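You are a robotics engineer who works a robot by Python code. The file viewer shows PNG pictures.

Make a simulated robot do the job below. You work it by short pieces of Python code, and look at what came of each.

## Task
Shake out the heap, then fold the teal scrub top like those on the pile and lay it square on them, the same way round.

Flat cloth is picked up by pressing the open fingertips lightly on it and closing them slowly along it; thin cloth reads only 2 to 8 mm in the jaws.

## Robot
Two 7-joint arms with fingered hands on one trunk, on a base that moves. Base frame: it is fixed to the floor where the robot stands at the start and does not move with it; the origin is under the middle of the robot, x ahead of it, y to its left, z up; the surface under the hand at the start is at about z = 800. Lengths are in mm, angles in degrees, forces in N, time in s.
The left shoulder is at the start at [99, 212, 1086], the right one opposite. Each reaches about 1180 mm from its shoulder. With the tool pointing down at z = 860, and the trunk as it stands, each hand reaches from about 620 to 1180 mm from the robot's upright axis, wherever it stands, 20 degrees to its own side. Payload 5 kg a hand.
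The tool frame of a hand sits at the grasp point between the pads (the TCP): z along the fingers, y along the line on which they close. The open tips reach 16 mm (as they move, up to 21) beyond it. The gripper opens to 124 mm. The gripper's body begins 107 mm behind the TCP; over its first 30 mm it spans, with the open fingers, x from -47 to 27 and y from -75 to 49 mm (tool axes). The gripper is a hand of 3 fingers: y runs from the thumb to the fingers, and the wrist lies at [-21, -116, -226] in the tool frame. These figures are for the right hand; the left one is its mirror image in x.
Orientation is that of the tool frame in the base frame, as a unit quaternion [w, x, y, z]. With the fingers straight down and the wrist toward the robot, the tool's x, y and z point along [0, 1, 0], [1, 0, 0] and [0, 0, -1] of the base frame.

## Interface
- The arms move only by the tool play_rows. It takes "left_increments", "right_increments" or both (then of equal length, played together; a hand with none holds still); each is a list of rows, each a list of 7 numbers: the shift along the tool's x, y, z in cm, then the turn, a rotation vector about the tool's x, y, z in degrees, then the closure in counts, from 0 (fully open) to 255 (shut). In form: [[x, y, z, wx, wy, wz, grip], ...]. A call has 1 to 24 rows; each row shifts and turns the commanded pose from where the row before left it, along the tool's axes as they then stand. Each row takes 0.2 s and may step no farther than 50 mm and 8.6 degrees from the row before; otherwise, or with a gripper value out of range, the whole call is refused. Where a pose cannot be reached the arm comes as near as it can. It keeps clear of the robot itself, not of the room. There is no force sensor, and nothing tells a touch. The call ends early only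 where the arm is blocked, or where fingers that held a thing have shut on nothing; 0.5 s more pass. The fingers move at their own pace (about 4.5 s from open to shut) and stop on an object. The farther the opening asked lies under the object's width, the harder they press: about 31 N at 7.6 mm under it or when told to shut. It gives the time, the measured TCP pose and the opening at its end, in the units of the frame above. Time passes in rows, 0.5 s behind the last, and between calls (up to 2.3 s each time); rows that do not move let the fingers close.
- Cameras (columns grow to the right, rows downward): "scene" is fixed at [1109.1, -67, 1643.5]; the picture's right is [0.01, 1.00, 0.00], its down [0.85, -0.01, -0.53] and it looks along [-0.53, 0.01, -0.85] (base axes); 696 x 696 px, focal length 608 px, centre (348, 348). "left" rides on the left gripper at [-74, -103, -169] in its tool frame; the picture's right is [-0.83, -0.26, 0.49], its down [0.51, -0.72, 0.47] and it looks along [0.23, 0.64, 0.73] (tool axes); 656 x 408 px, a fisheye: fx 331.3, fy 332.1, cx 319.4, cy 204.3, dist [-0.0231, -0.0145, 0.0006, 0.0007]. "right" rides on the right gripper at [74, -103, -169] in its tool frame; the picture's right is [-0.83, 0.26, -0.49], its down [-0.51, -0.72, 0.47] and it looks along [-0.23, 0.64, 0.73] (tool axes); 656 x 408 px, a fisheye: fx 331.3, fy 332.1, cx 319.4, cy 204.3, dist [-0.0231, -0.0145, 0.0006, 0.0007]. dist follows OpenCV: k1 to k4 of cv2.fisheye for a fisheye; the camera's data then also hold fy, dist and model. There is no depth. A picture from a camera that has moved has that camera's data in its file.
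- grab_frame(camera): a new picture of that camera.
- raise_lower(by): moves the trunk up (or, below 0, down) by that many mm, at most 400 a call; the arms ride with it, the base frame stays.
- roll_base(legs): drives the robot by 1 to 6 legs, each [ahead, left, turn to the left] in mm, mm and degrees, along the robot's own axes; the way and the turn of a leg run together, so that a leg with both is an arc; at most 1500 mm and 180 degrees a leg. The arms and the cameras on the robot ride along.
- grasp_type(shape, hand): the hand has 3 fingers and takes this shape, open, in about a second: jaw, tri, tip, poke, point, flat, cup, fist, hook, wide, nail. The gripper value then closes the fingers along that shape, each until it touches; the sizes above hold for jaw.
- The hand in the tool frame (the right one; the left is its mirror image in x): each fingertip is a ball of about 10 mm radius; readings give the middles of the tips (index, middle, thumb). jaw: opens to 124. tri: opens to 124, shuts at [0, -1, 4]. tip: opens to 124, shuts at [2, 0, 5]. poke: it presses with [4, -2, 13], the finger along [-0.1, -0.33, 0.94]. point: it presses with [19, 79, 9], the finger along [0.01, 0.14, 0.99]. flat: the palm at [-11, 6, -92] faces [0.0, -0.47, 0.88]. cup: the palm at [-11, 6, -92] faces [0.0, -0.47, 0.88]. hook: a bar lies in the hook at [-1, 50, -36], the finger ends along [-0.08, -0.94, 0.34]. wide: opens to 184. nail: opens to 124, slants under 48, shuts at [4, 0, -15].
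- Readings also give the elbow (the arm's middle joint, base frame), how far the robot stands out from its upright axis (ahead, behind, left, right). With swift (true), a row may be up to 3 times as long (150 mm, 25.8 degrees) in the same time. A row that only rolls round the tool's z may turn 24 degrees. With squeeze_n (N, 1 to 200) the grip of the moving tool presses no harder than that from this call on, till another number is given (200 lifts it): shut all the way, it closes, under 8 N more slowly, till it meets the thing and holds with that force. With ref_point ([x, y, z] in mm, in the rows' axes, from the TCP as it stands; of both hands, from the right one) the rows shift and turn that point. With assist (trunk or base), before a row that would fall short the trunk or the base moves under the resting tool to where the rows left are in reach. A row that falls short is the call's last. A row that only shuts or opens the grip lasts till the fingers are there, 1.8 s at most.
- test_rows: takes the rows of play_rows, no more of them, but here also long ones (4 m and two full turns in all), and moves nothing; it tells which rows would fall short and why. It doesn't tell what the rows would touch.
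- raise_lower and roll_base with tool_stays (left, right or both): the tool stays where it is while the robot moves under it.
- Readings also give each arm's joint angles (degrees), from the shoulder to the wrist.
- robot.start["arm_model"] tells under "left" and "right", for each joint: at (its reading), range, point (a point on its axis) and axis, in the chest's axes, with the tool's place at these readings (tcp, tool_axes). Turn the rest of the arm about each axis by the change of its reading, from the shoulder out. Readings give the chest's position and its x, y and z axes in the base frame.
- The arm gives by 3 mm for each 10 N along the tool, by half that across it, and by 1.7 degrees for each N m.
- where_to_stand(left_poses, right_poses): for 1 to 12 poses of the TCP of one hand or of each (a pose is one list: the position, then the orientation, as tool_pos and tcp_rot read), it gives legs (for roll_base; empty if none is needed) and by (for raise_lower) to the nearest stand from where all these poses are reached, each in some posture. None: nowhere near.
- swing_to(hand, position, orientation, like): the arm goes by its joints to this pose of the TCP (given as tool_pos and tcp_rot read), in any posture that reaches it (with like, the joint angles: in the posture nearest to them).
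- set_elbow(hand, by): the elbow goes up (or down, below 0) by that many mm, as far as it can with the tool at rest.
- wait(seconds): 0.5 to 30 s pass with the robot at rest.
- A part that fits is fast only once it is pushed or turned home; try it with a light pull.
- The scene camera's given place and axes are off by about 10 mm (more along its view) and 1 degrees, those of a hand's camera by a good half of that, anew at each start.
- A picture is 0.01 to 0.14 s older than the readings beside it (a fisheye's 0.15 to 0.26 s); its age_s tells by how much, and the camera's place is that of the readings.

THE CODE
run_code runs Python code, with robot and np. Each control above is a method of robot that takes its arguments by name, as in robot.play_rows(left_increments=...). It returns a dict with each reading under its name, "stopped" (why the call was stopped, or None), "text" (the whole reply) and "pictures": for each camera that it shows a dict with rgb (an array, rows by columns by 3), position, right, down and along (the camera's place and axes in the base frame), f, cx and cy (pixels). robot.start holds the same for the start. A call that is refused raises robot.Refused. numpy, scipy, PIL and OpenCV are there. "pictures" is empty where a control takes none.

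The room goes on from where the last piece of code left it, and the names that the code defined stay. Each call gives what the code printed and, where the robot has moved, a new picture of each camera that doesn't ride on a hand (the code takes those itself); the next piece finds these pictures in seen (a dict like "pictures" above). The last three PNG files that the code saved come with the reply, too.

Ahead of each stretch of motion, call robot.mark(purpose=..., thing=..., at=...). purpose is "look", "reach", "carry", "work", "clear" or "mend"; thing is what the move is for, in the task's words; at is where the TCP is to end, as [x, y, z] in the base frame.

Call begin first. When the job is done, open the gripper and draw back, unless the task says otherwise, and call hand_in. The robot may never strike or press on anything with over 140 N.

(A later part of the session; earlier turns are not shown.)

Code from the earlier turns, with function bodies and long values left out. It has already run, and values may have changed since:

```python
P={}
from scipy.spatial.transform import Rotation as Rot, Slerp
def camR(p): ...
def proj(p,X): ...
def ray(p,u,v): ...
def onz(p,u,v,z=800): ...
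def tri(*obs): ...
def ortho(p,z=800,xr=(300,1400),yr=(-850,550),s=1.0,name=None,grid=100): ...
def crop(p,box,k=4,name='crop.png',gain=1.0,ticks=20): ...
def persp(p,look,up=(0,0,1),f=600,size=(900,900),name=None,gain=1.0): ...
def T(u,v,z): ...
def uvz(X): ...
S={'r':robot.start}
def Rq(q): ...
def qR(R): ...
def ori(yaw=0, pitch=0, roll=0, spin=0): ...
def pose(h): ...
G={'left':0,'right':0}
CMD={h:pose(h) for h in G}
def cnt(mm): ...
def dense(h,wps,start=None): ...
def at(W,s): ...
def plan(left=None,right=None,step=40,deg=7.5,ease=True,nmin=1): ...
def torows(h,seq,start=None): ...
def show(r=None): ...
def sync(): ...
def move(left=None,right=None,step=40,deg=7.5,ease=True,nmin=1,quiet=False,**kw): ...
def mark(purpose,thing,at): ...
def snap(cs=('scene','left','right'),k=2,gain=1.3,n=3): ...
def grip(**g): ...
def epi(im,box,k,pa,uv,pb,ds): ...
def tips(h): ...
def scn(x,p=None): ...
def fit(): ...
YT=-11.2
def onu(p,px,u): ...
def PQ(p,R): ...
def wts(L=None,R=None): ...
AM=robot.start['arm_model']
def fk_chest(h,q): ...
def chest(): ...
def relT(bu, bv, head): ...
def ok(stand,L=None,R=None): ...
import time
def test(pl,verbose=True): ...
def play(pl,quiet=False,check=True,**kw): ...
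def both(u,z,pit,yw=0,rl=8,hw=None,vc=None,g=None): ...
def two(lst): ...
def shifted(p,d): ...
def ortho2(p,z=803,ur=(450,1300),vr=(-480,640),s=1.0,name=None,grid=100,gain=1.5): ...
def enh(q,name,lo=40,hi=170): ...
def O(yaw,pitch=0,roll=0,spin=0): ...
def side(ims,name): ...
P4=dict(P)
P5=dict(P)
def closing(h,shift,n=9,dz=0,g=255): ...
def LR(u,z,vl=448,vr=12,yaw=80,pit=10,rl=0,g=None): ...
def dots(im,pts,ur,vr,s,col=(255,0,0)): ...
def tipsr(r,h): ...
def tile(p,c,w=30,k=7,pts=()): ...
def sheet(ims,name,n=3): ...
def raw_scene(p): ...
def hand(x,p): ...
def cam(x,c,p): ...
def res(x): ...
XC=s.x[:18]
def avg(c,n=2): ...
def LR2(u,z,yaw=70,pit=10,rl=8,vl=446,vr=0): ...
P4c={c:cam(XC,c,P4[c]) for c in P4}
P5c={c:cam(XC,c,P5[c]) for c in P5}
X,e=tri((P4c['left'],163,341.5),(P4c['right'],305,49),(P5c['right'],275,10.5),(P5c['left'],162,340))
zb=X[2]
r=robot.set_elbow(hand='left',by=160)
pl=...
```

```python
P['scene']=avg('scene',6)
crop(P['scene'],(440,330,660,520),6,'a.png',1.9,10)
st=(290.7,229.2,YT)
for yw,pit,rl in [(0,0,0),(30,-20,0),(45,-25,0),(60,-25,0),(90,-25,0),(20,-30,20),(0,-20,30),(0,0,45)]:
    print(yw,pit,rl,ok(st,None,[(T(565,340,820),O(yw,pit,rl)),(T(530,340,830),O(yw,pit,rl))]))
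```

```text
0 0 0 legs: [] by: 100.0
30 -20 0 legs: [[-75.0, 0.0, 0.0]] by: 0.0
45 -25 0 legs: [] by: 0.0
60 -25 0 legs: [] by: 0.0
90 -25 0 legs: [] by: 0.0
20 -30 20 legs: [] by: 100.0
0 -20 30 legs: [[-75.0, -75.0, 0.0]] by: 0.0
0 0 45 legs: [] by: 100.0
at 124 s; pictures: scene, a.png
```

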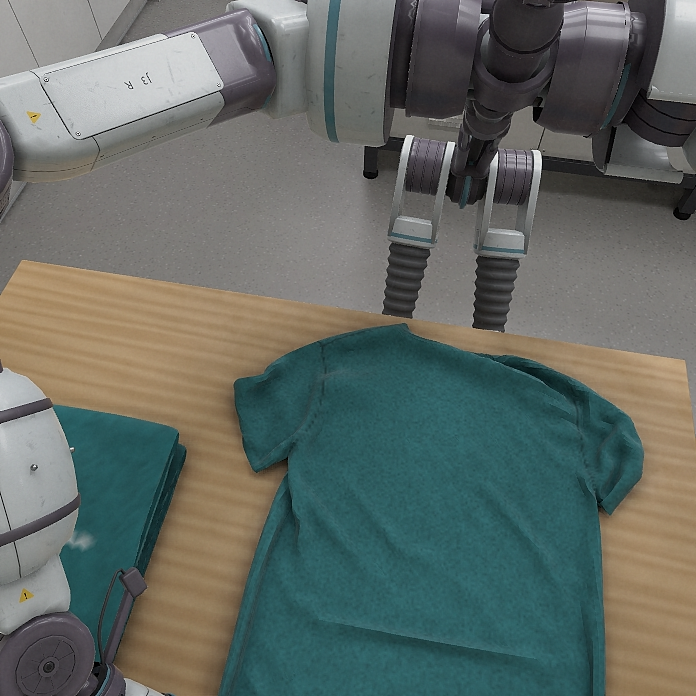

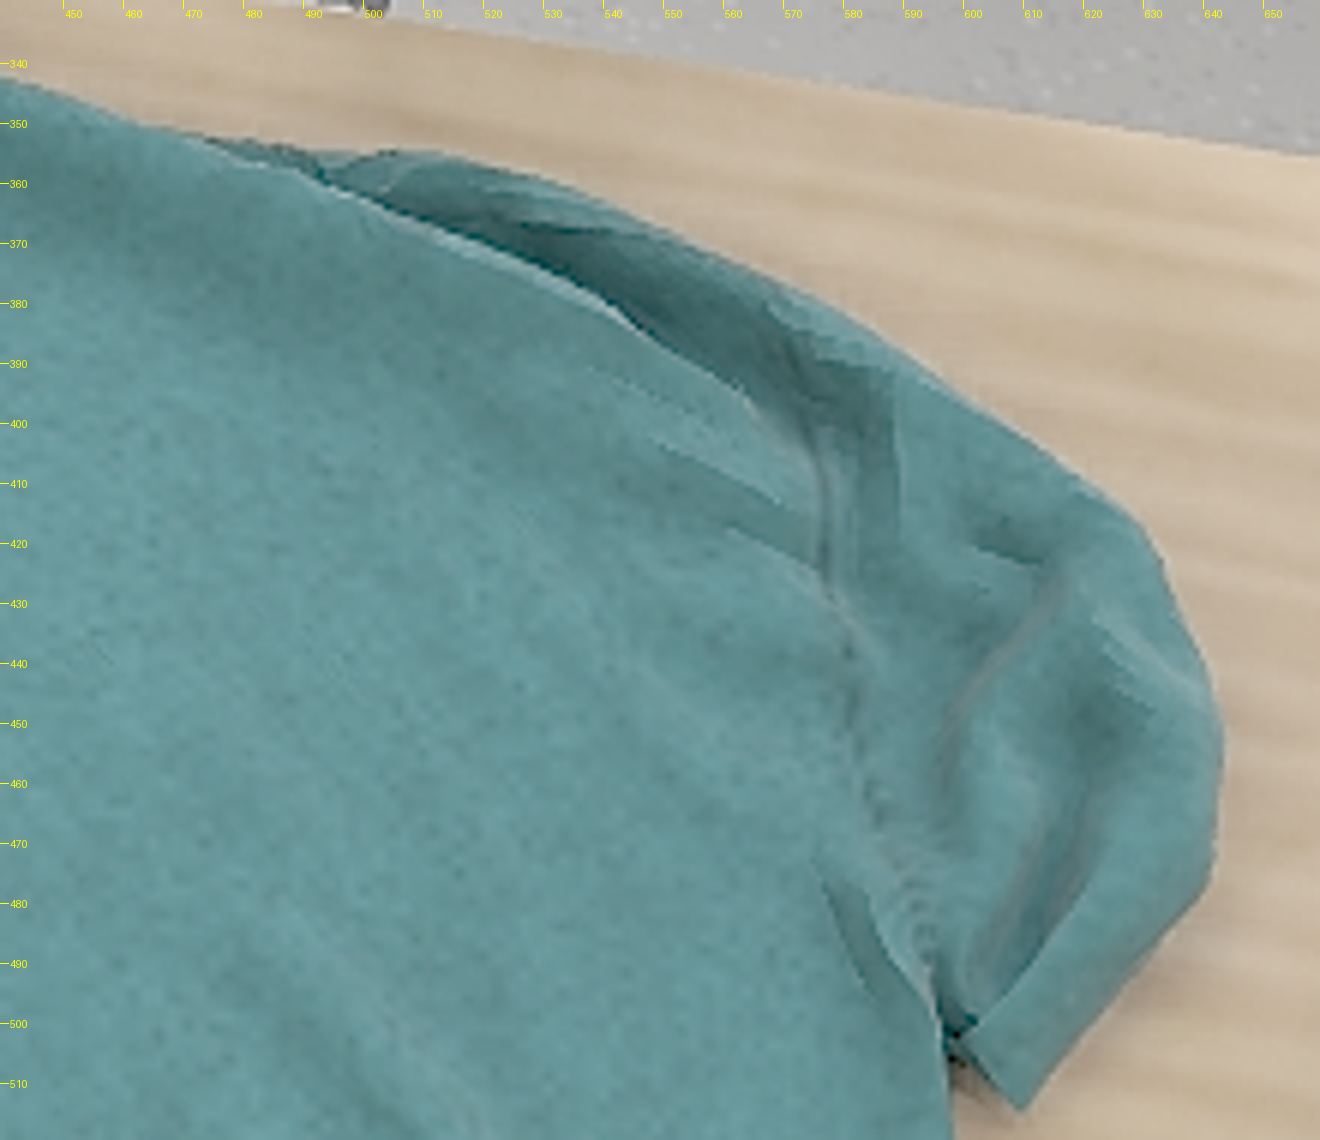

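```python
for R_ in [O(50,-22),O(60,-15),O(45,-10,15),O(70,-10,20),O(40,-15,-10)]:
    pl=plan(right=[(T(1150,-5,890),O(66,10,-10),cnt(40)),(T(800,200,930),O(60,-10),cnt(40)),(T(575,325,885),R_),(T(565,330,822),R_),(T(525,320,830),R_)]); print('--'); test(pl)
```

```text
--
right hand would fall short: row 9, 10, 11, 12, 13, 14, 15, 16, 17, 18, 19, 20, 21 (row 9: joint 2, 7 at its end (1 is at the shoulder); short by 21.0 mm and 1.0 degrees; the last pose is in reach with the trunk moved by 50.0 mm; with assist the robot looks for a place from which the rows are in reach)
--
right hand would fall short: row 9, 10, 11, 12, 13, 14, 15, 16, 17, 18, 19, 20, 21 (row 9: joint 2, 7 at its end (1 is at the shoulder); short by 21.0 mm and 1.0 degrees; the last pose is in reach with the trunk moved by 100.0 mm; with assist the robot looks for a place from which the rows are in reach)
--
right hand would fall short: row 9, 10, 11, 12, 13, 14, 15, 16, 17, 18, 19, 20 (row 9: joint 2, 7 at its end (1 is at the shoulder); short by 21.0 mm and 1.0 degrees; the last pose is in reach with the trunk moved by 100.0 mm; with assist the robot looks for a place from which the rows are in reach)
--
right hand would fall short: row 9, 10, 11, 12, 14, 16, 18, 19, 20, 21 (row 9: joint 2, 7 at its end (1 is at the shoulder); short by 21.0 mm and 1.0 degrees; the last pose is in reach with the trunk moved by 50.0 mm; with assist the robot looks for a place from which the rows are in reach)
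--
right hand would fall short: row 9, 10, 11, 12, 13, 14, 15, 16, 17, 18, 19, 20 (row 9: joint 2, 7 at its end (1 is at the shoulder); short by 21.0 mm and 1.0 degrees; the last pose is in reach with the trunk moved by 100.0 mm; with assist the robot looks for a place from which the rows are in reach)
at 124 s; pictures: scene
```

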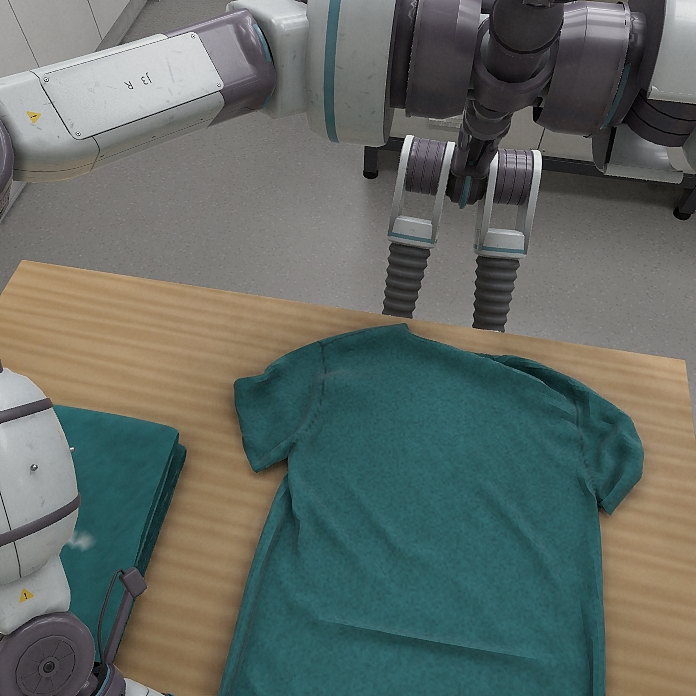

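```python
LIM=np.array(AM['left']['range'],float)
def fkJ(h,q):
    m=AM[h]; R=np.eye(3); t=np.zeros(3); pts=[]; axs=[]
    for i in range(7):
        a=np.array(m['axis'][i]); a=a/np.linalg.norm(a); p=np.array(m['point'][i])
        pts.append(R@p+t); axs.append(R@a)
        th=np.radians(q[i]-m['at'][i]); K=np.array([[0,-a[2],a[1]],[a[2],0,-a[0]],[-a[1],a[0],0]]); Ri=np.eye(3)+np.sin(th)*K+(1-np.cos(th))*K@K
        t=t+R@(p-Ri@p); R=R@Ri
    p=R@np.array(m['tcp'])+t; pts=np.array(pts); axs=np.array(axs)
    J=np.r_[np.cross(axs,p-pts).T,axs.T*300]
    return p,R@np.array(m['tool_axes']).T,pts,J
def ik(h,p,R,q0,ch=None,it=40,center=0.0):
    c,C=ch or chest(); pt=C.T@(p-c); Rt=C.T@R.as_matrix(); q=np.array(q0,float)
    for k in range(it):
        pp,RR,pts,J=fkJ(h,q); e=np.r_[pt-pp,300*Rot.from_matrix(Rt@RR.T).as_rotvec()]
        if np.linalg.norm(e)<.3 and (center==0 or k>8): break
        mg=np.minimum(q-LIM[:,0],LIM[:,1]-q); w=np.clip(mg/20,0.05,1)
        Jw=J*w; Jp=Jw.T@np.linalg.inv(Jw@Jw.T+25*np.eye(6)); dq=w*(Jp@e)
        if center and k<it-8:
            g=np.clip(25-(q-LIM[:,0]),0,None)-np.clip(25-(LIM[:,1]-q),0,None)
            N=np.eye(7)-np.linalg.pinv(J)@J; dq+=N@np.radians(g)*center
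        dq=np.degrees(dq); dq*=min(1,15/max(abs(dq).max(),1e-9)); q=np.clip(q+dq,LIM[:,0],LIM[:,1])
    pp,RR,pts,J=fkJ(h,q); e=np.r_[pt-pp,300*Rot.from_matrix(Rt@RR.T).as_rotvec()]
    return q,np.linalg.norm(e),pts@C.T+c
def sols(h,p,R,ch=None,n=40,seed=0):
    rg=np.random.default_rng(seed); out=[]
    for _ in range(n):
        q,e,pts=ik(h,p,R,rg.uniform(LIM[:,0]+10,LIM[:,1]-10),ch,60,0.2)
        if e<1 and not any(abs(q-o[0]).max()<25 for o in out): out.append((q,pts))
    return out
def follow(h,seq,q,ch=None):
    worst=0; mg=999; qs=[]; el=[]
    for p,R,*_ in seq:
        q,e,pts=ik(h,p,R,q,ch,25,0.1); worst=max(worst,e); mg=min(mg,np.minimum(q-LIM[:,0],LIM[:,1]-q).min()); qs.append(q); el.append(pts[3])
    return worst,mg,np.array(qs),np.array(el)
def interp(wps,n=6):
    W=[(np.array(w[0],float),w[1],0) for w in wps]; return [at(W,min(s,len(W)-1-1e-9)) for s in np.linspace(0,len(W)-1,(len(W)-1)*n+1)]
fold=[(T(680,505,880),O(90)),(T(680,505,818),O(90)),(T(680,370,960),O(90,10)),(T(680,225,835),O(90,25))]
for q,pts in sols('right',*fold[0]):
    w,mg,qs,el=follow('right',interp(fold),q); print(q.round(),'elb',uvz(pts[3]),'err',round(w,1),'margin',round(mg),'end',qs[-1].round(),uvz(el[-1]))
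print()
for q,pts in sols('right',T(565,330,822),O(50,-20)): print(q.round(),uvz(pts[3]))
```

```text
[ 165.  -16. -133.  123.  159.   11.  -29.] elb [ 716.2  168.1 1489.2] err 0.0 margin 1 end [ 131.   53. -137.  140.  117.    2.  -54.] [ 680.1 -354.1 1219.3]
[  47.  -16.  -47.  123. -153.  113.  158.] elb [526.4 169.1 763. ] err 0.0 margin 1 end [  33.   37.  -23.  140. -101.   69.  142.] [ 422.7 -264.1  802.7]
[  45.  -18.  -46.  123.   25. -114.  -25.] elb [510.2 183.2 762.9] err 0.0 margin 1 end [ 35.  41. -27. 140.  80. -64. -37.] [ 435.9 -288.1  823.1]
[  81.    5.  -70.  123. -127.   85. -170.] elb [749.    3.9 892. ] err 0.0 margin 1 end [ 128.   55. -134.  140. -142.    1. -156.] [ 672.7 -360.9 1206.8]
[ 157.   -9. -128.  123.   28.  -12.   96.] elb [ 764.5  116.8 1449.3] err 0.0 margin 1 end [ 129.   54. -135.  140.   12.   -1.   50.] [ 674.2 -359.5 1209.4]
[ 159.  -11. -129.  123. -162.   11.  -73.] elb [ 754.   128.5 1459.9] err 0.0 margin 1 end [ 129.   54. -135.  140. -146.    1. -152.] [ 672.9 -360.6 1207.3]

[  79.   14.  -84.  144. -137.  111. -118.] [729.9 -69.1 880.2]
[ 156.  -12. -129.  144. -131.   42.  -59.] [ 764.3  142.6 1437.8]
[  79.   14.  -84.  144.   43. -111.   63.] [731.7 -69.5 882.4]
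[ 107.   13. -102.  144.   53.  -90.   82.] [ 832.1  -58.5 1069.1]
[ 161.  -17. -130.  144.   44.  -37.  129.] [ 730.8  177.2 1466.4]
at 124 s; pictures: none, as the robot has not moved
```

```python
c,Cm=chest(); bx,by,bh=S['r']['robot x, y, heading']
print(Rot.from_euler('z',-bh,degrees=True).apply(c-[bx,by,0]),np.degrees(np.arcsin(-Cm[2,0])))
TT=[0,110,200]; TX=[82.8,Rot.from_euler('z',-bh,degrees=True).apply(c-[bx,by,0])[0],42]; TZ=[1098,c[2],1292]; TP=[36.2,np.degrees(np.arcsin(-Cm[2,0])),23.0]
def chest_at(bu,bv,hd,t):
    Rz=Rot.from_euler('z',YT+hd,degrees=True); f=lambda Y:np.polyval(np.polyfit(TT,Y,2),t)
    return T(bu,bv,0)+Rz.apply([f(TX),0,f(TZ)]),(Rz*Rot.from_euler('y',f(TP),degrees=True)).as_matrix()
def wrist(h,p,R): return p+R.apply([-21 if h=='right' else 21,-116,-226])
def shoulder(h,ch): return ch[0]+ch[1]@np.array([20,211.7 if h=='left' else -211.7,0])
# quick screen: wrist distance and cross-body angle
def screen(h,wps,ch):
    o=[]
    for p,R in wps:
        d=ch[1].T@(wrist(h,p,R)-shoulder(h,ch)); o.append((np.linalg.norm(d),np.degrees(np.arcsin(d[1]*(1 if h=='left' else -1)/np.linalg.norm(d)))))
    return np.array(o)
for h in G: print(h,screen(h,[pose(h)],chest()))
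far=[(T(1165,446,825),O(-66,10,10)),(T(1165,285,830),O(-66,-10,10))]
near=[(T(680,505,818),O(90)),(T(680,225,835),O(90,25))]
res_=[]
for bu in (200,250,300,340):
  for bv in range(250,750,50):
    for hd in range(-50,21,10):
      for t in (50,110,200):
        ch=chest_at(bu,bv,hd,t); a=screen('left',far,ch); b=screen('right',near,ch)
        sc=min(830-a[:,0].max(),b[:,0].min()-340,(a[:,1].min()+45)*5,(b[:,1].min()+45)*5)
        res_.append((round(sc),bu,bv,hd,t,a.round().tolist(),b.round().tolist()))
for r_ in sorted(res_,reverse=True)[:12]: print(r_)
```

```text
[  65.84905435   -3.57799399 1200.8       ] 30.603899772179457
left [[745.48792916  11.11675523]]
right [[747.156943   11.4796359]]
(87, 340, 700, -40, 50, [[595.0, 17.0], [731.0, 1.0]], [[444.0, -28.0], [638.0, 7.0]])
(82, 340, 700, -40, 110, [[617.0, 17.0], [748.0, 1.0]], [[467.0, -26.0], [663.0, 6.0]])
(76, 340, 600, -30, 110, [[616.0, 14.0], [727.0, -4.0]], [[421.0, -30.0], [565.0, 11.0]])
(75, 340, 650, -30, 110, [[631.0, 9.0], [755.0, -7.0]], [[423.0, -23.0], [597.0, 15.0]])
(73, 340, 500, -20, 200, [[678.0, 10.0], [757.0, -7.0]], [[460.0, -30.0], [542.0, 12.0]])
(70, 300, 600, -30, 110, [[653.0, 15.0], [760.0, -2.0]], [[459.0, -30.0], [593.0, 8.0]])
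(69, 340, 700, -50, 200, [[640.0, 26.0], [756.0, 12.0]], [[556.0, -31.0], [751.0, -4.0]])
(69, 340, 650, -40, 200, [[651.0, 19.0], [761.0, 4.0]], [[514.0, -28.0], [685.0, 3.0]])
(67, 340, 550, -30, 200, [[656.0, 17.0], [744.0, -0.0]], [[482.0, -32.0], [596.0, 6.0]])
(67, 300, 700, -40, 50, [[631.0, 19.0], [763.0, 3.0]], [[482.0, -29.0], [665.0, 4.0]])
(66, 300, 600, -30, 50, [[631.0, 15.0], [743.0, -2.0]], [[436.0, -32.0], [567.0, 9.0]])
(65, 340, 650, -40, 110, [[600.0, 21.0], [718.0, 4.0]], [[460.0, -32.0], [629.0, 3.0]])
at 124 s; pictures: none, as the robot has not moved
```

```python
qL=np.array(S['r']['left_joint angles']); qR_=np.array(S['r']['right_joint angles'])
def best(h,wps,ch,seeds):
    out=[]
    for q0 in seeds:
        q,e,_=ik(h,wps[0][0],wps[0][1],q0,ch,80,0.25)
        if e>1: out.append((-99,None,None)); continue
        w,mg,qs,el=follow(h,interp(wps,4),q,ch); out.append((mg if w<1 else -w,qs,el))
    return out
farp=[(T(1165,446,825),O(-66,10,10)),(T(1165,362,905),O(-66,0,10)),(T(1165,285,830),O(-66,-10,10))]
nearp=[(T(680,505,818),O(90)),(T(680,370,960),O(90,10)),(T(680,225,835),O(90,25))]
fixp=[(T(570,330,880),O(25,0)),(T(565,330,820),O(25,0)),(T(525,325,828),O(25,0))]
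t0=time.time()
for st in [(320,480,-15,110),(320,550,-20,110),(320,620,-25,110),(330,680,-30,110),(300,680,-25,110),(330,600,-20,170),(330,680,-25,170),(330,750,-35,110)]:
    ch=chest_at(*st)
    a=best('left',farp,ch,[qL]); b=best('right',nearp,ch,[qR_,[130,40,-130,120,12,-10,50]]); f=best('right',fixp,ch,[qR_,[130,40,-130,120,12,-10,50]])
    print(st,'L',round(a[0][0]),'R',[round(x[0]) for x in b],'fix',[round(x[0]) for x in f])
print(time.time()-t0)
```

```text
(320, 480, -15, 110) L 34 R [-99, 1] fix [-99, -99]
(320, 550, -20, 110) L 35 R [-99, 0] fix [-99, -99]
(320, 620, -25, 110) L 35 R [1, 0] fix [-99, -99]
(330, 680, -30, 110) L 37 R [2, 0] fix [-99, -99]
(300, 680, -25, 110) L 34 R [3, 0] fix [-99, -99]
(330, 600, -20, 170) L 34 R [0, 0] fix [-99, -99]
(330, 680, -25, 170) L 36 R [2, 0] fix [-99, -99]
(330, 750, -35, 110) L 38 R [3, 2] fix [-99, -99]
3.1441733837127686
at 124 s; pictures: none, as the robot has not moved
```

```python
for j4 in (100,120,130,140,144):
    q=qR_.copy(); q[3]=j4; pts=fkJ('right',q)[2]; print(j4,round(np.linalg.norm(pts[5]-pts[1])))
for st in [(320,620,-25,110),(330,750,-35,110),(280,600,-25,170)]:
    ch=chest_at(*st); print(st)
    for x in best('right',nearp,ch,[qR_,[130,40,-130,120,12,-10,50]]):
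        if x[1] is not None: print(x[1][::2].round()); print([uvz(e).round() for e in x[2][::4]])
    print(screen('right',fixp,ch).round())
```

```text
100 647
120 523
130 455
140 384
144 354
(320, 620, -25, 110)
[[-53. 146.  60. 135. -91.  32. 158.]
 [-32. 141.  45. 136. -48.  24. 118.]
 [-25. 128.  46. 133. -33.  40. 103.]
 [-36. 119.  47. 124. -30.  48.  87.]
 [-46. 116.  47. 112. -22.  58.  69.]]
[array([ 580.,    0., 1218.]), array([ 400.,  -51., 1345.]), array([ 339.,  -85., 1221.])]
[[ 152.   12. -146.  135.   41.    3.   36.]
 [ 158.   30. -146.  136.  -15.   17.   86.]
 [ 159.   49. -140.  133.  -27.   37.   97.]
 [ 142.   62. -131.  124.  -32.   49.   88.]
 [ 128.   66. -125.  112.  -26.   60.   73.]]
[array([ 653.,  145., 1410.]), array([ 408.,  -38., 1374.]), array([ 326.,  -86., 1198.])]
[[229.  12.]
 [254.  11.]
 [229.  18.]]
(330, 750, -35, 110)
[[-47. 144.  55. 128. -64.  35. 121.]
 [-36. 136.  50. 125. -41.  43.  99.]
 [-34. 128.  55. 119. -32.  58.  92.]
 [-44. 125.  55. 108. -28.  66.  78.]
 [-51. 127.  52.  92. -19.  75.  63.]]
[array([ 456.,   89., 1258.]), array([ 312.,   65., 1308.]), array([ 320.,   52., 1215.])]
[[ 149.   21. -145.  128.  -23.   19.   86.]
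 [ 152.   37. -140.  125.  -27.   37.   87.]
 [ 150.   50. -130.  119.  -29.   56.   89.]
 [ 137.   55. -125.  108.  -27.   65.   78.]
 [ 126.   54. -123.   92.  -22.   76.   65.]]
[array([ 524.,  166., 1383.]), array([ 318.,   72., 1331.]), array([ 312.,   50., 1200.])]
[[343.  18.]
 [359.  18.]
 [340.  23.]]
(280, 600, -25, 170)
[[ 139.    7. -146.  124.   31.    4.   46.]
 [ 145.   22. -147.  127.    0.   16.   71.]
 [ 149.   37. -144.  126.  -14.   31.   81.]
 [ 134.   50. -137.  116.  -21.   42.   76.]
 [ 119.   56. -128.  103.  -20.   56.   65.]]
[array([ 643.,  150., 1412.]), array([ 449.,  -15., 1443.]), array([ 358.,  -89., 1246.])]
[[289.   3.]
 [321.   3.]
 [292.   7.]]
at 124 s; pictures: none, as the robot has not moved
```

```python
seedsR=[qR_,[130,40,-130,120,12,-10,50],[100,50,-100,120,-100,-30,-100]]
seedsL=[qL,[100,50,-100,120,60,-40,0]]
t0=time.time(); rs=[]
for bu in (330,380):
  for bv in (229,350,470,590):
    for hd in (-25,-12,0):
      for t in (200,280):
        ch=chest_at(bu,bv,hd,t)
        a=best('left',farp,ch,[qL])[0][0]
        if a<3: continue
        b=[x[0] for x in best('right',nearp,ch,seedsR[:2])]; f=[x[0] for x in best('right',fixp,ch,seedsR[:2])]
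        rs.append((round(min(a,max(b))),bu,bv,hd,t,round(a),np.round(b).tolist(),np.round(f).tolist()))
for r_ in sorted(rs,reverse=True)[:25]: print(r_)
print(time.time()-t0)
```

```text
(13, 330, 229, 0, 280, 25, [-99.0, 13.0], [-99.0, 3.0])
(12, 380, 229, -12, 280, 21, [-99.0, 12.0], [-99.0, 3.0])
(10, 330, 229, -12, 280, 22, [-99.0, 10.0], [-99.0, 6.0])
(9, 330, 229, -12, 200, 32, [-99.0, 9.0], [-99, -99])
(8, 380, 229, 0, 280, 22, [-99.0, 8.0], [-99.0, 2.0])
(6, 380, 350, -12, 280, 21, [-99.0, 6.0], [-99, -99])
(6, 330, 350, 0, 280, 24, [-99.0, 6.0], [-99, -99])
(6, 330, 350, -12, 280, 22, [-99.0, 6.0], [-99, -99])
(6, 330, 350, -25, 280, 17, [-99.0, 6.0], [-99.0, 0.0])
(5, 380, 229, -25, 280, 21, [-99.0, 5.0], [-99.0, 5.0])
(5, 330, 350, -25, 200, 32, [-99.0, 5.0], [-99, -99])
(5, 330, 229, -25, 280, 21, [-99.0, 5.0], [-99.0, 8.0])
(4, 380, 590, 0, 280, 9, [-99.0, 4.0], [-99, -99])
(4, 380, 350, -25, 280, 23, [-99.0, 4.0], [-99, -99])
(4, 380, 229, -12, 200, 33, [-99.0, 4.0], [-99, -99])
(4, 380, 229, -25, 200, 36, [-99.0, 4.0], [-99, -99])
(4, 330, 229, 0, 200, 30, [-99.0, 4.0], [-99, -99])
(4, 330, 229, -25, 200, 33, [-99.0, 4.0], [-99.0, 0.0])
(3, 380, 350, -25, 200, 33, [-99.0, 3.0], [-99, -99])
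(2, 380, 590, -12, 280, 27, [-99.0, 2.0], [-99, -99])
(2, 380, 350, 0, 280, 22, [-99.0, 2.0], [-99, -99])
(2, 330, 590, 0, 200, 11, [2.0, 2.0], [-99, -99])
(2, 330, 470, 0, 280, 19, [-99.0, 2.0], [-99, -99])
(2, 330, 350, -12, 200, 28, [-99.0, 2.0], [-99, -99])
(1, 380, 590, -12, 200, 32, [0.0, 1.0], [-99, -99])
10.685639381408691
at 124 s; pictures: none, as the robot has not moved
```

```python
mark('clear','teal scrub top, let go of the right hem corner',T(1120,-10,905))
move(right=[(T(1165,-2,825),None)],quiet=True)
grip(right=cnt(30))
move(right=[(T(1160,-8,865),None,cnt(40)),(T(1080,0,915),O(66,10,-5),cnt(40))],step=[22,40],quiet=True)
mark('reach','teal scrub top, left shoulder',T(570,330,890))
r=robot.roll_base(legs=[[55,-4,0]],tool_stays='left'); S['r']=r; show(); print(uvz(list(r['robot x, y, heading'][:2])+[0]),r['robot x, y, heading'])
r=robot.raise_lower(by=170,tool_stays='left'); S['r']=r; show(); sync()
for c in P: P[c]=avg(c,2)
crop(P['left'],(0,0,656,408),2,'a.png',1.5,20)
crop(P['right'],(0,0,656,408),2,'b.png',1.5,20)
```

```text
left [1229.8  210.8  831.7] uvz [1165.4  445.7  831.7] err [ 0.4 -0.4  1.7] 0.5 open 0.0 q [110.3, 49.8, -93.3, 81.2, 116.1, -36.7, -56.6] elb [842.9, 627.0, 1128.1]
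right [1141.8 -229.   825.3] uvz [1164.5   -2.9  825.3] err [-0.6 -0.8  0.3] 0.1 open 31.4 q [-44.0, 139.0, 41.9, 80.5, -7.1, 23.9, 86.5] elb [675.1, -421.0, 1265.1]
t 125.6 stopped None chest [393.8, 152.0, 1200.7] [-384.0, 179.0]
left [1229.8  211.1  830.8] uvz [1165.4  445.9  830.8] err [ 0.4 -0.1  0.8] 0.4 open 0.0 q [112.1, 55.8, -96.7, 91.6, 112.1, -33.0, -51.0] elb [867.3, 652.0, 1140.9]
right [1112.5 -223.9  914.7] uvz [1134.8   -3.6  914.7] err [ 53.1 -14.1  -0.3] 0.5 open 37.4 q [-26.7, 135.0, 31.4, 95.9, -6.7, 24.9, 94.3] elb [666.0, -453.8, 1353.1]
t 129.4 stopped None chest [447.4, 136.4, 1199.4] [-384.0, 180.0]
[349.3 219.8   0. ] [385.3, 147.8, -11.3]
left [1228.5  211.8  829.7] uvz [1164.   446.4  829.7] err [-0.9  0.6 -0.3] 0.4 open 0.0 q [75.4, 41.4, -92.3, 64.6, 128.0, -31.5, -78.4] elb [836.0, 570.1, 1215.0]
right [1111.7 -223.9 1083.3] uvz [1134.    -3.7 1083.3] err [ 52.3 -14.1 168.3] 0.4 open 37.4 q [-51.3, 146.2, 24.5, 82.7, 17.4, 31.7, 77.2] elb [667.0, -381.0, 1542.0]
t 132.7 stopped None chest [376.6, 150.5, 1373.8] [-554.0, 10.0]
at 133 s; pictures: scene, a.png, b.png
```

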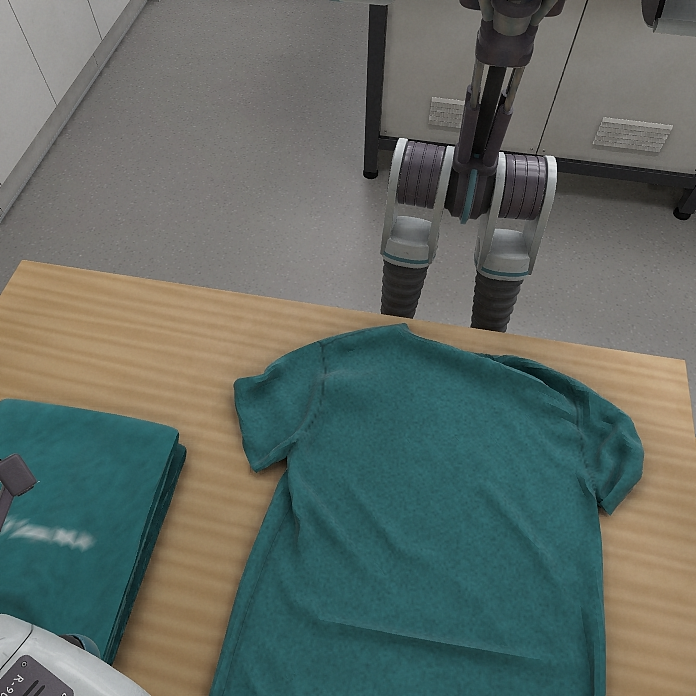

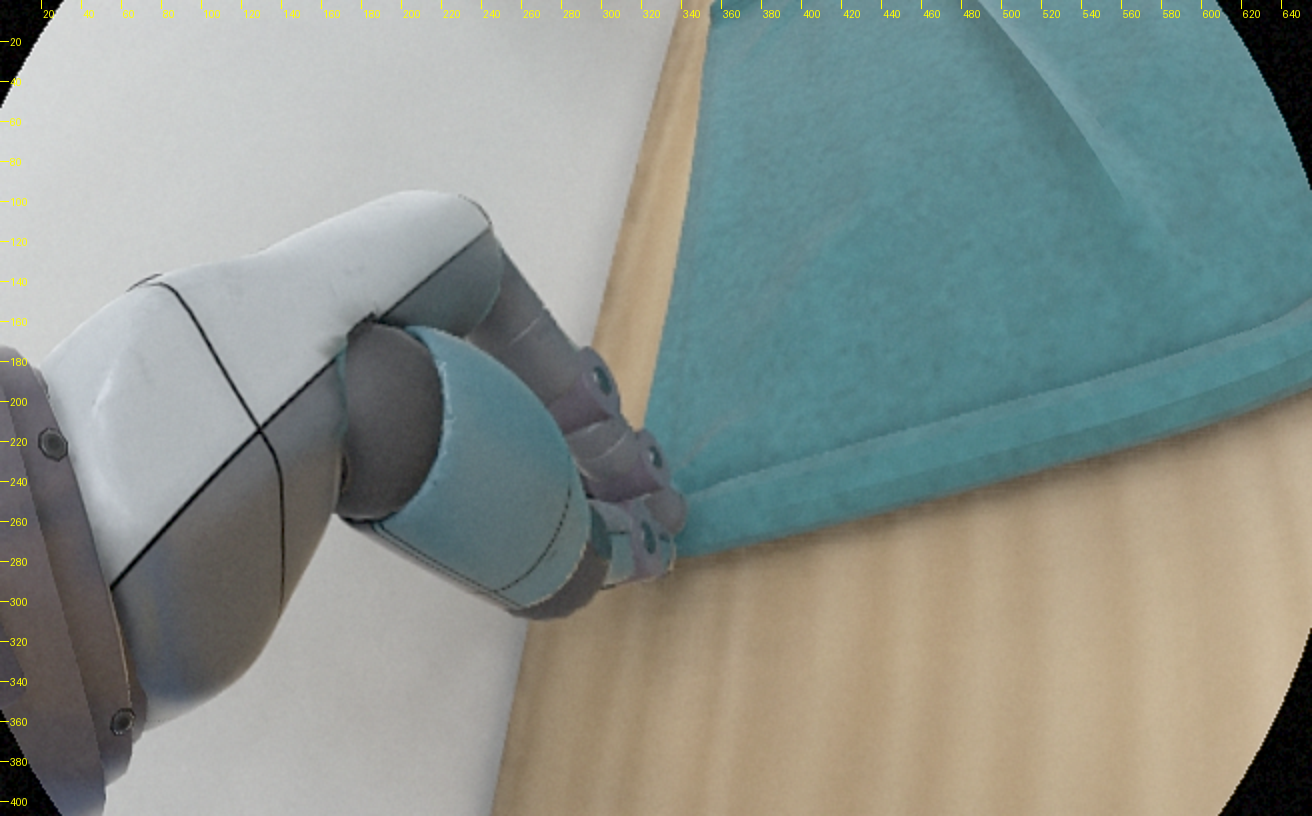

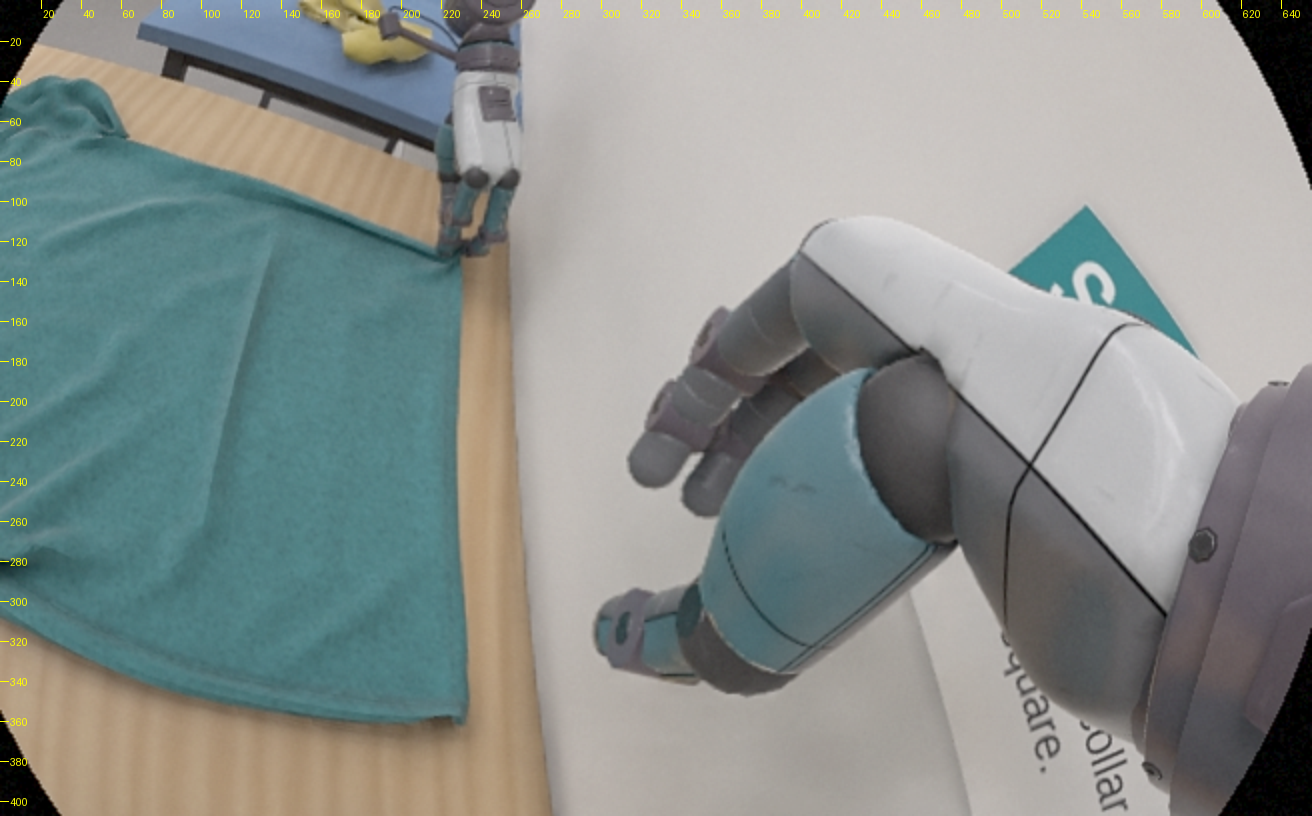

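```python
P6=dict(P)
print(S['r']['chest axes'])
fixp=[(T(572,325,900),O(25,0)),(T(565,330,820),O(25,0)),(T(525,325,828),O(25,0)),(T(535,325,890),O(25,0))]
nearp=[(T(680,505,880),O(90)),(T(680,505,818),O(90)),(T(680,370,960),O(90,10)),(T(680,225,835),O(90,25))]
for q,pts in sols('right',*fixp[0],n=60):
    w,mg,qs,el=follow('right',interp(fixp+nearp),q); print(q.round(),'elb',uvz(pts[3]).round(),'err',round(w,1),'margin',round(mg),'sleeve',qs[30].round(),uvz(el[30]).round(),'end',qs[-1].round(),uvz(el[-1]).round())
st=(349.3,219.8,-11.3)
print(ok(st,None,fixp),ok(st,None,nearp))
```

```text
[[0.9683, -0.1921, -0.1596], [0.1946, 0.9809, 0.0001], [0.1565, -0.0312, 0.9872]]
[  16.   21.  -75.  142.  163.  100. -133.] elb [ 426. -131.  916.] err 313.3 margin 0 sleeve [  41.   14.  -80.  119.  164.   68. -172.] [611. -69. 970.] end [  65.   54. -106.  122.  107.  -10.  -66.] [ 607. -360. 1189.]
[  83.    7. -127.  142. -163.  100.  -61.] elb [ 813.  -17. 1215.] err 0.3 margin 0 sleeve [  90.    0. -125.  107. -143.   29. -131.] [ 830.   36. 1278.] end [  80.   50. -125.  122. -153.   -4. -160.] [ 665. -338. 1242.]
[-35. -14. -40. 142. -29. -71. -13.] elb [  59.  148. 1024.] err 0.0 margin 1 sleeve [ 19.  -0. -54. 107.  28. -81. -31.] [466.  41. 904.] end [ -0.  28. -22. 122.  75. -68. -63.] [ 323. -201.  941.]
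[  33.   23.  -89.  142.  -10. -104.   64.] elb [ 543. -147.  956.] err 0.0 margin 1 sleeve [ 49.  11. -83. 107.  42. -61.  -2.] [ 666.  -51. 1006.] end [ 42.  55. -79. 122.  93. -24. -57.] [ 530. -363. 1120.]
[  92.   -1. -133.  142.   21.  -96.  131.] elb [ 831.   44. 1285.] err 0.0 margin 1 sleeve [  89.    1. -124.  107.   38.  -30.   46.] [ 828.   30. 1269.] end [  79.   50. -124.  122.   13.    3.   33.] [ 661. -340. 1238.]
[-33. -12. -41. 142. 151.  72. 169.] elb [  66.  132. 1012.] err 509.0 margin 0 sleeve [ -8. -23. -27. 110. 164.  95. 106.] [260. 211. 947.] end [ 12. -23.  30. 142. 164. 115.  60.] [411. 180. 925.]
[ 109.  -19. -141.  142. -152.   85.  -25.] elb [ 802.  188. 1418.] err 0.3 margin 0 sleeve [  90.    0. -125.  107. -143.   29. -131.] [ 830.   36. 1278.] end [  80.   50. -125.  122. -153.   -4. -160.] [ 665. -338. 1242.]
[  1.  16. -63. 142. -23. -94.  31.] elb [310. -89. 904.] err 0.0 margin 1 sleeve [ 30.   6. -65. 107.  35. -74. -19.] [547. -10. 929.] end [ 12.  44. -41. 122.  82. -48. -59.] [ 404. -304. 1009.]
[ -15.    5.  -52.  142.  152.   85. -167.] elb [181.  -7. 926.] err 313.3 margin 0 sleeve [  41.   14.  -80.  119.  164.   68. -172.] [611. -69. 970.] end [  65.   54. -106.  122.  107.  -10.  -66.] [ 607. -360. 1189.]
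legs: [[-75.0, 0.0, 0.0]] by: 0.0 legs: [] by: 0.0
at 133 s; pictures: scene
```

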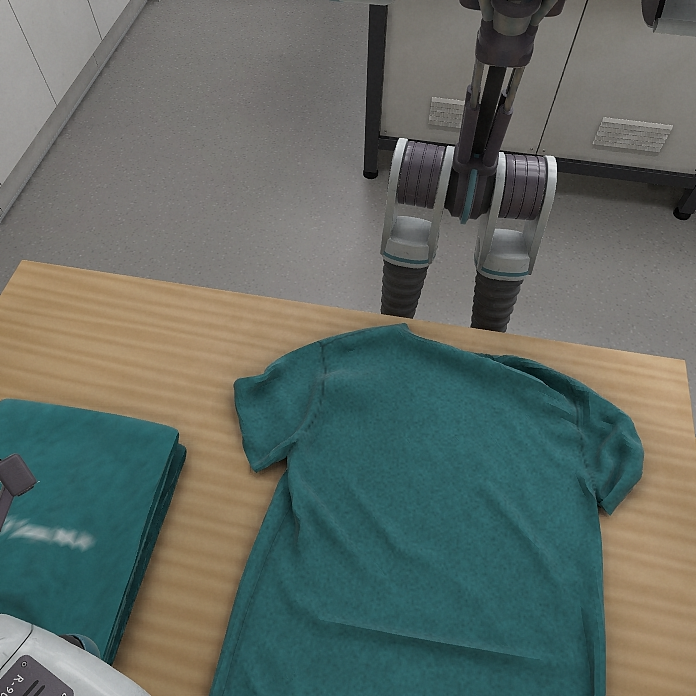

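```python
for yw,pit,rl in [(25,-10,0),(40,0,0),(40,-10,0),(55,0,0),(55,-10,0),(25,-10,-10),(40,0,-15),(10,-15,0),(0,-15,-10),(70,0,0)]:
    fp=[(T(572,325,875),O(yw,pit,rl)),(T(565,330,820),O(yw,pit,rl)),(T(528,325,828),O(yw,pit,rl))]
    w,mg,qs,el=follow('right',interp(fp),ik('right',*fp[0],[70,15,-115,135,20,-90,100],None,60,.2)[0])
    print(yw,pit,rl,ok(st,None,fp),round(w,1),round(mg),qs[0].round(),qs[-1].round())
```

```text
25 -10 0 legs: [] by: 0.0 0.0 6 [  73.   15. -116.  138.   23.  -96.  104.] [  70.   11. -124.  136.   17.  -96.  110.]
40 0 0 legs: [] by: 0.0 0.0 3 [  74.   18. -123.  141.    7.  -88.   94.] [  63.   19. -124.  138.   -3.  -90.   89.]
40 -10 0 legs: [] by: 0.0 0.0 6 [  76.   17. -118.  138.   22.  -86.   91.] [  69.   15. -123.  136.   14.  -88.   93.]
55 0 0 legs: [] by: 0.0 0.0 3 [  78.   21. -124.  141.    8.  -74.   82.] [  65.   23. -123.  138.   -1.  -77.   77.]
55 -10 0 legs: [] by: 0.0 0.0 6 [  81.   17. -121.  138.   24.  -75.   80.] [  72.   17. -123.  136.   16.  -78.   79.]
25 -10 -10 legs: [] by: 0.0 0.0 9 [  77.    5. -120.  135.   30. -104.  108.] [  77.   -2. -129.  133.   29. -102.  118.]
40 0 -15 legs: [[-75.0, 0.0, 0.0]] by: 0.0 0.0 6 [  76.    5. -126.  138.   12. -105.   94.] [  64.    8. -127.  135.    1. -108.   88.]
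10 -15 0 legs: [] by: 0.0 0.0 8 [  71.   14. -113.  136.   31. -101.  115.] [  75.    6. -125.  134.   29.  -97.  128.]
0 -15 -10 legs: [] by: 0.0 0.0 8 [  78.    4. -116.  131.   47. -107.  131.] [  81.   -5. -128.  129.   48. -100.  143.]
70 0 0 legs: [] by: 0.0 0.0 4 [  83.   22. -126.  140.   12.  -60.   70.] [  69.   25. -123.  137.    5.  -64.   63.]
at 133 s; pictures: scene
```

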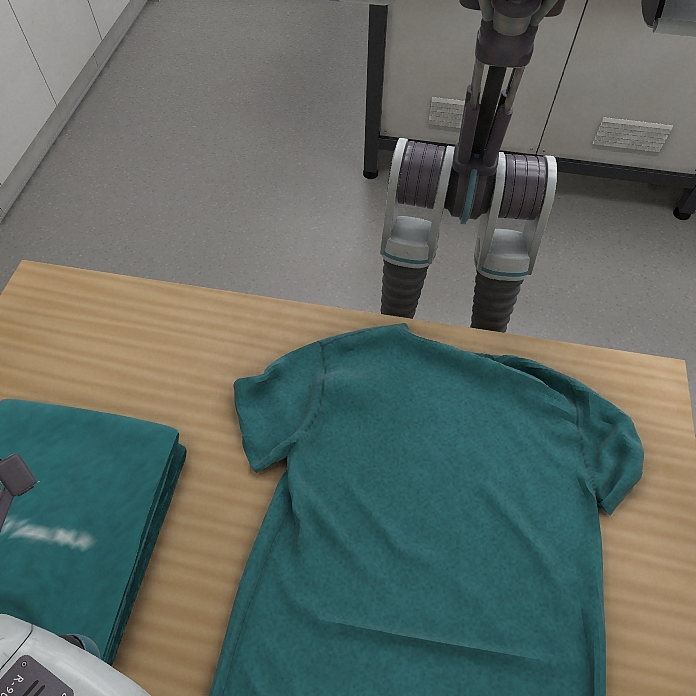

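```python
Rf=O(25,-10)
def simswing(h,q0,q1):
    c,C=chest(); o=[]
    for s in np.linspace(0,1,9):
        p,R,pts,_=fkJ(h,q0+(q1-q0)*s); o.append(np.r_[uvz(c+C@p),uvz(c+C@pts[5]),uvz(c+C@pts[3])].round())
    print(np.array(o))
q0=np.array(S['r']['right_joint angles'])
for mid,Rm in [(T(850,-60,960),O(50,0)),(T(760,-150,930),O(40,0))]:
    pl=plan(right=[(mid,Rm)]); test(pl)
    w,mg,qs,el=follow('right',pl['right'],q0); print(qs[-1].round())
    q1=ik('right',T(600,320,895),Rf,[73,15,-116,138,23,-96,104],None,60,.1)[0]; print(q1.round())
    simswing('right',qs[-1],q1)
print(); simswing('right',q0,q1)
```

```text
every row is in reach
[-41. 127.   9. 123.  26.  -4.  64.]
[  76.   17. -114.  139.   26.  -93.  102.]
[[ 850.  -60.  960.  792. -162. 1186.  608. -369. 1531.]
 [ 825. -175.  950.  731. -241. 1177.  497. -432. 1501.]
 [ 778. -201.  906.  676. -253. 1133.  414. -465. 1421.]
 [ 745. -138.  852.  650. -200. 1080.  382. -466. 1311.]
 [ 727.  -12.  821.  650. -100. 1047.  407. -437. 1201.]
 [ 707.  134.  828.  654.   23. 1051.  483. -380. 1118.]
 [ 669.  254.  858.  638.  140. 1083.  588. -301. 1084.]
 [ 623.  319.  884.  596.  226. 1120.  698. -205. 1105.]
 [ 600.  320.  895.  541.  269. 1137.  785.  -99. 1176.]]
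every row is in reach
[-23. 111. -14. 129.  24.  -8.  56.]
[  76.   17. -114.  139.   26.  -93.  102.]
[[ 760. -150.  930.  685. -241. 1156.  475. -441. 1490.]
 [ 735. -157.  895.  647. -238. 1119.  410. -466. 1417.]
 [ 715. -107.  855.  629. -194. 1078.  382. -468. 1323.]
 [ 705.  -14.  829.  629. -116. 1050.  395. -448. 1227.]
 [ 694.  100.  827.  637.  -19. 1045.  447. -406. 1147.]
 [ 673.  208.  846.  637.   81. 1063.  528. -347. 1097.]
 [ 640.  286.  870.  619.  169. 1095.  622. -274. 1085.]
 [ 609.  324.  887.  584.  234. 1124.  713. -190. 1113.]
 [ 600.  320.  895.  541.  269. 1137.  785.  -99. 1176.]]

[[1134.   -4. 1083. 1077. -147. 1286.  729. -245. 1542.]
 [1097. -271. 1106.  962. -348. 1308.  603. -354. 1568.]
 [ 985. -425. 1045.  826. -448. 1242.  480. -431. 1519.]
 [ 884. -418.  916.  734. -426. 1121.  401. -467. 1410.]
 [ 836. -263.  798.  709. -295. 1016.  391. -460. 1277.]
 [ 811.  -30.  759.  716. -105.  983.  451. -413. 1161.]
 [ 759.  187.  798.  700.   84. 1023.  561. -330. 1098.]
 [ 671.  312.  858.  634.  218. 1091.  685. -222. 1104.]
 [ 600.  320.  895.  541.  269. 1137.  785.  -99. 1176.]]
at 133 s; pictures: scene
```

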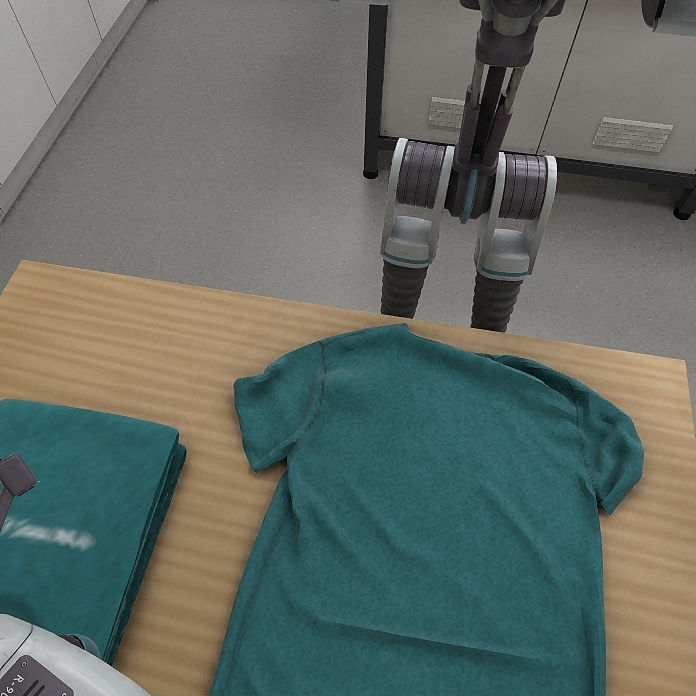

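```python
pl=plan(right=[(T(890,-20,1050),O(50,0))],step=45)
w,mg,qs,el=follow('right',pl['right'],q0)
pm=T(790,170,1000); Rm=O(35,-5)
q1=ik('right',pm,Rm,[76,35,-114,130,26,-60,90],None,60,.1)[0]; print(q1.round()); simswing('right',qs[-1],q1)
w,mg,qs2,el=follow('right',interp([(pm,Rm),(T(660,280,910),Rf),(T(575,325,875),Rf)]),q1); print(w,mg,qs2[-1].round())
mark('reach','teal scrub top, left shoulder',T(575,325,875))
play(pl,quiet=True)
r=robot.swing_to(hand='right',position=[float(x) for x in pm],orientation=qR(Rm),like=[float(x) for x in q1]); S['r']=r; CMD['right']=pose('right'); show()
pl=plan(right=[(T(660,280,905),Rf,cnt(36)),(T(578,325,875),Rf,cnt(36))],step=38); test(pl)
```

```text
[ 101.   48. -114.  138.   42.  -59.   69.]
[[ 890.  -20. 1050.  832. -122. 1276.  624. -301. 1624.]
 [ 895. -151. 1086.  782. -224. 1302.  510. -373. 1619.]
 [ 870. -221. 1080.  729. -277. 1285.  419. -426. 1564.]
 [ 850. -218. 1044.  700. -276. 1241.  372. -459. 1476.]
 [ 847. -150. 1006.  702. -228. 1200.  379. -470. 1381.]
 [ 849.  -42.  987.  721. -147. 1181.  435. -460. 1306.]
 [ 839.   69.  989.  738.  -53. 1188.  524. -431. 1274.]
 [ 813.  148.  996.  738.   34. 1211.  622. -385. 1294.]
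 [ 790.  170. 1000.  724.   98. 1235.  704. -326. 1364.]]
0.00048795656490934603 3.8638959912082385 [  76.   14. -118.  138.   24.  -94.  106.]
left [1228.9  211.3  831.8] uvz [1164.5  446.   831.8] err [ 0.4 -0.5  2.1] 0.2 open 0.0 q [75.5, 41.4, -92.3, 64.7, 128.0, -31.5, -78.4] elb [835.9, 569.9, 1215.9]
right [ 807.1   13.8 1000.3] uvz [ 789.   170.3 1000.3] err [0. 0. 0.] 0.0 open 37.4 q [97.0, 49.2, -110.0, 138.0, 42.5, -61.0, 67.1] elb [618.9, -460.0, 1346.0]
t 142.7 stopped None chest [376.1, 150.8, 1373.8] [-554.0, 10.0]
every row is in reach
at 143 s; pictures: scene
```

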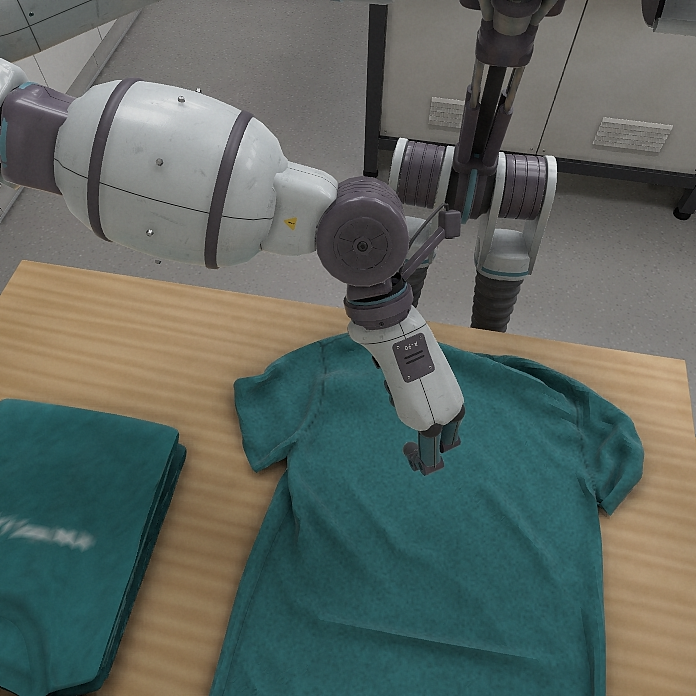

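```python
play(pl)
for c in P: P[c]=avg(c,4)
crop(P['right'],(100,100,500,408),3.4,'a.png',1.6,20)
side([dots(ortho2(p,z=815,ur=(490,690),vr=(200,460),s=2.7,grid=20),tips('right'),(490,690),(200,460),2.7) for p in (P['right'],P6['scene'])],'b.png')
```

```text
left [1229.1  211.2  832.1] uvz [1164.7  445.9  832.1] err [ 0.6 -0.6  2.4] 0.2 open 0.0 q [75.3, 41.3, -92.2, 64.5, 128.1, -31.6, -78.5] elb [835.9, 569.9, 1215.9]
right [631.6 206.9 875.1] uvz [579.4 325.6 875.1] err [1.5 0.4 0.1] 0.5 open 35.1 q [72.2, 15.5, -115.4, 137.5, 22.6, -95.8, 102.3] elb [739.9, -235.1, 1145.9]
t 145.0 stopped None chest [375.6, 150.9, 1374.3] [-554.0, 10.0]
at 145 s; pictures: scene, a.png, b.png
```

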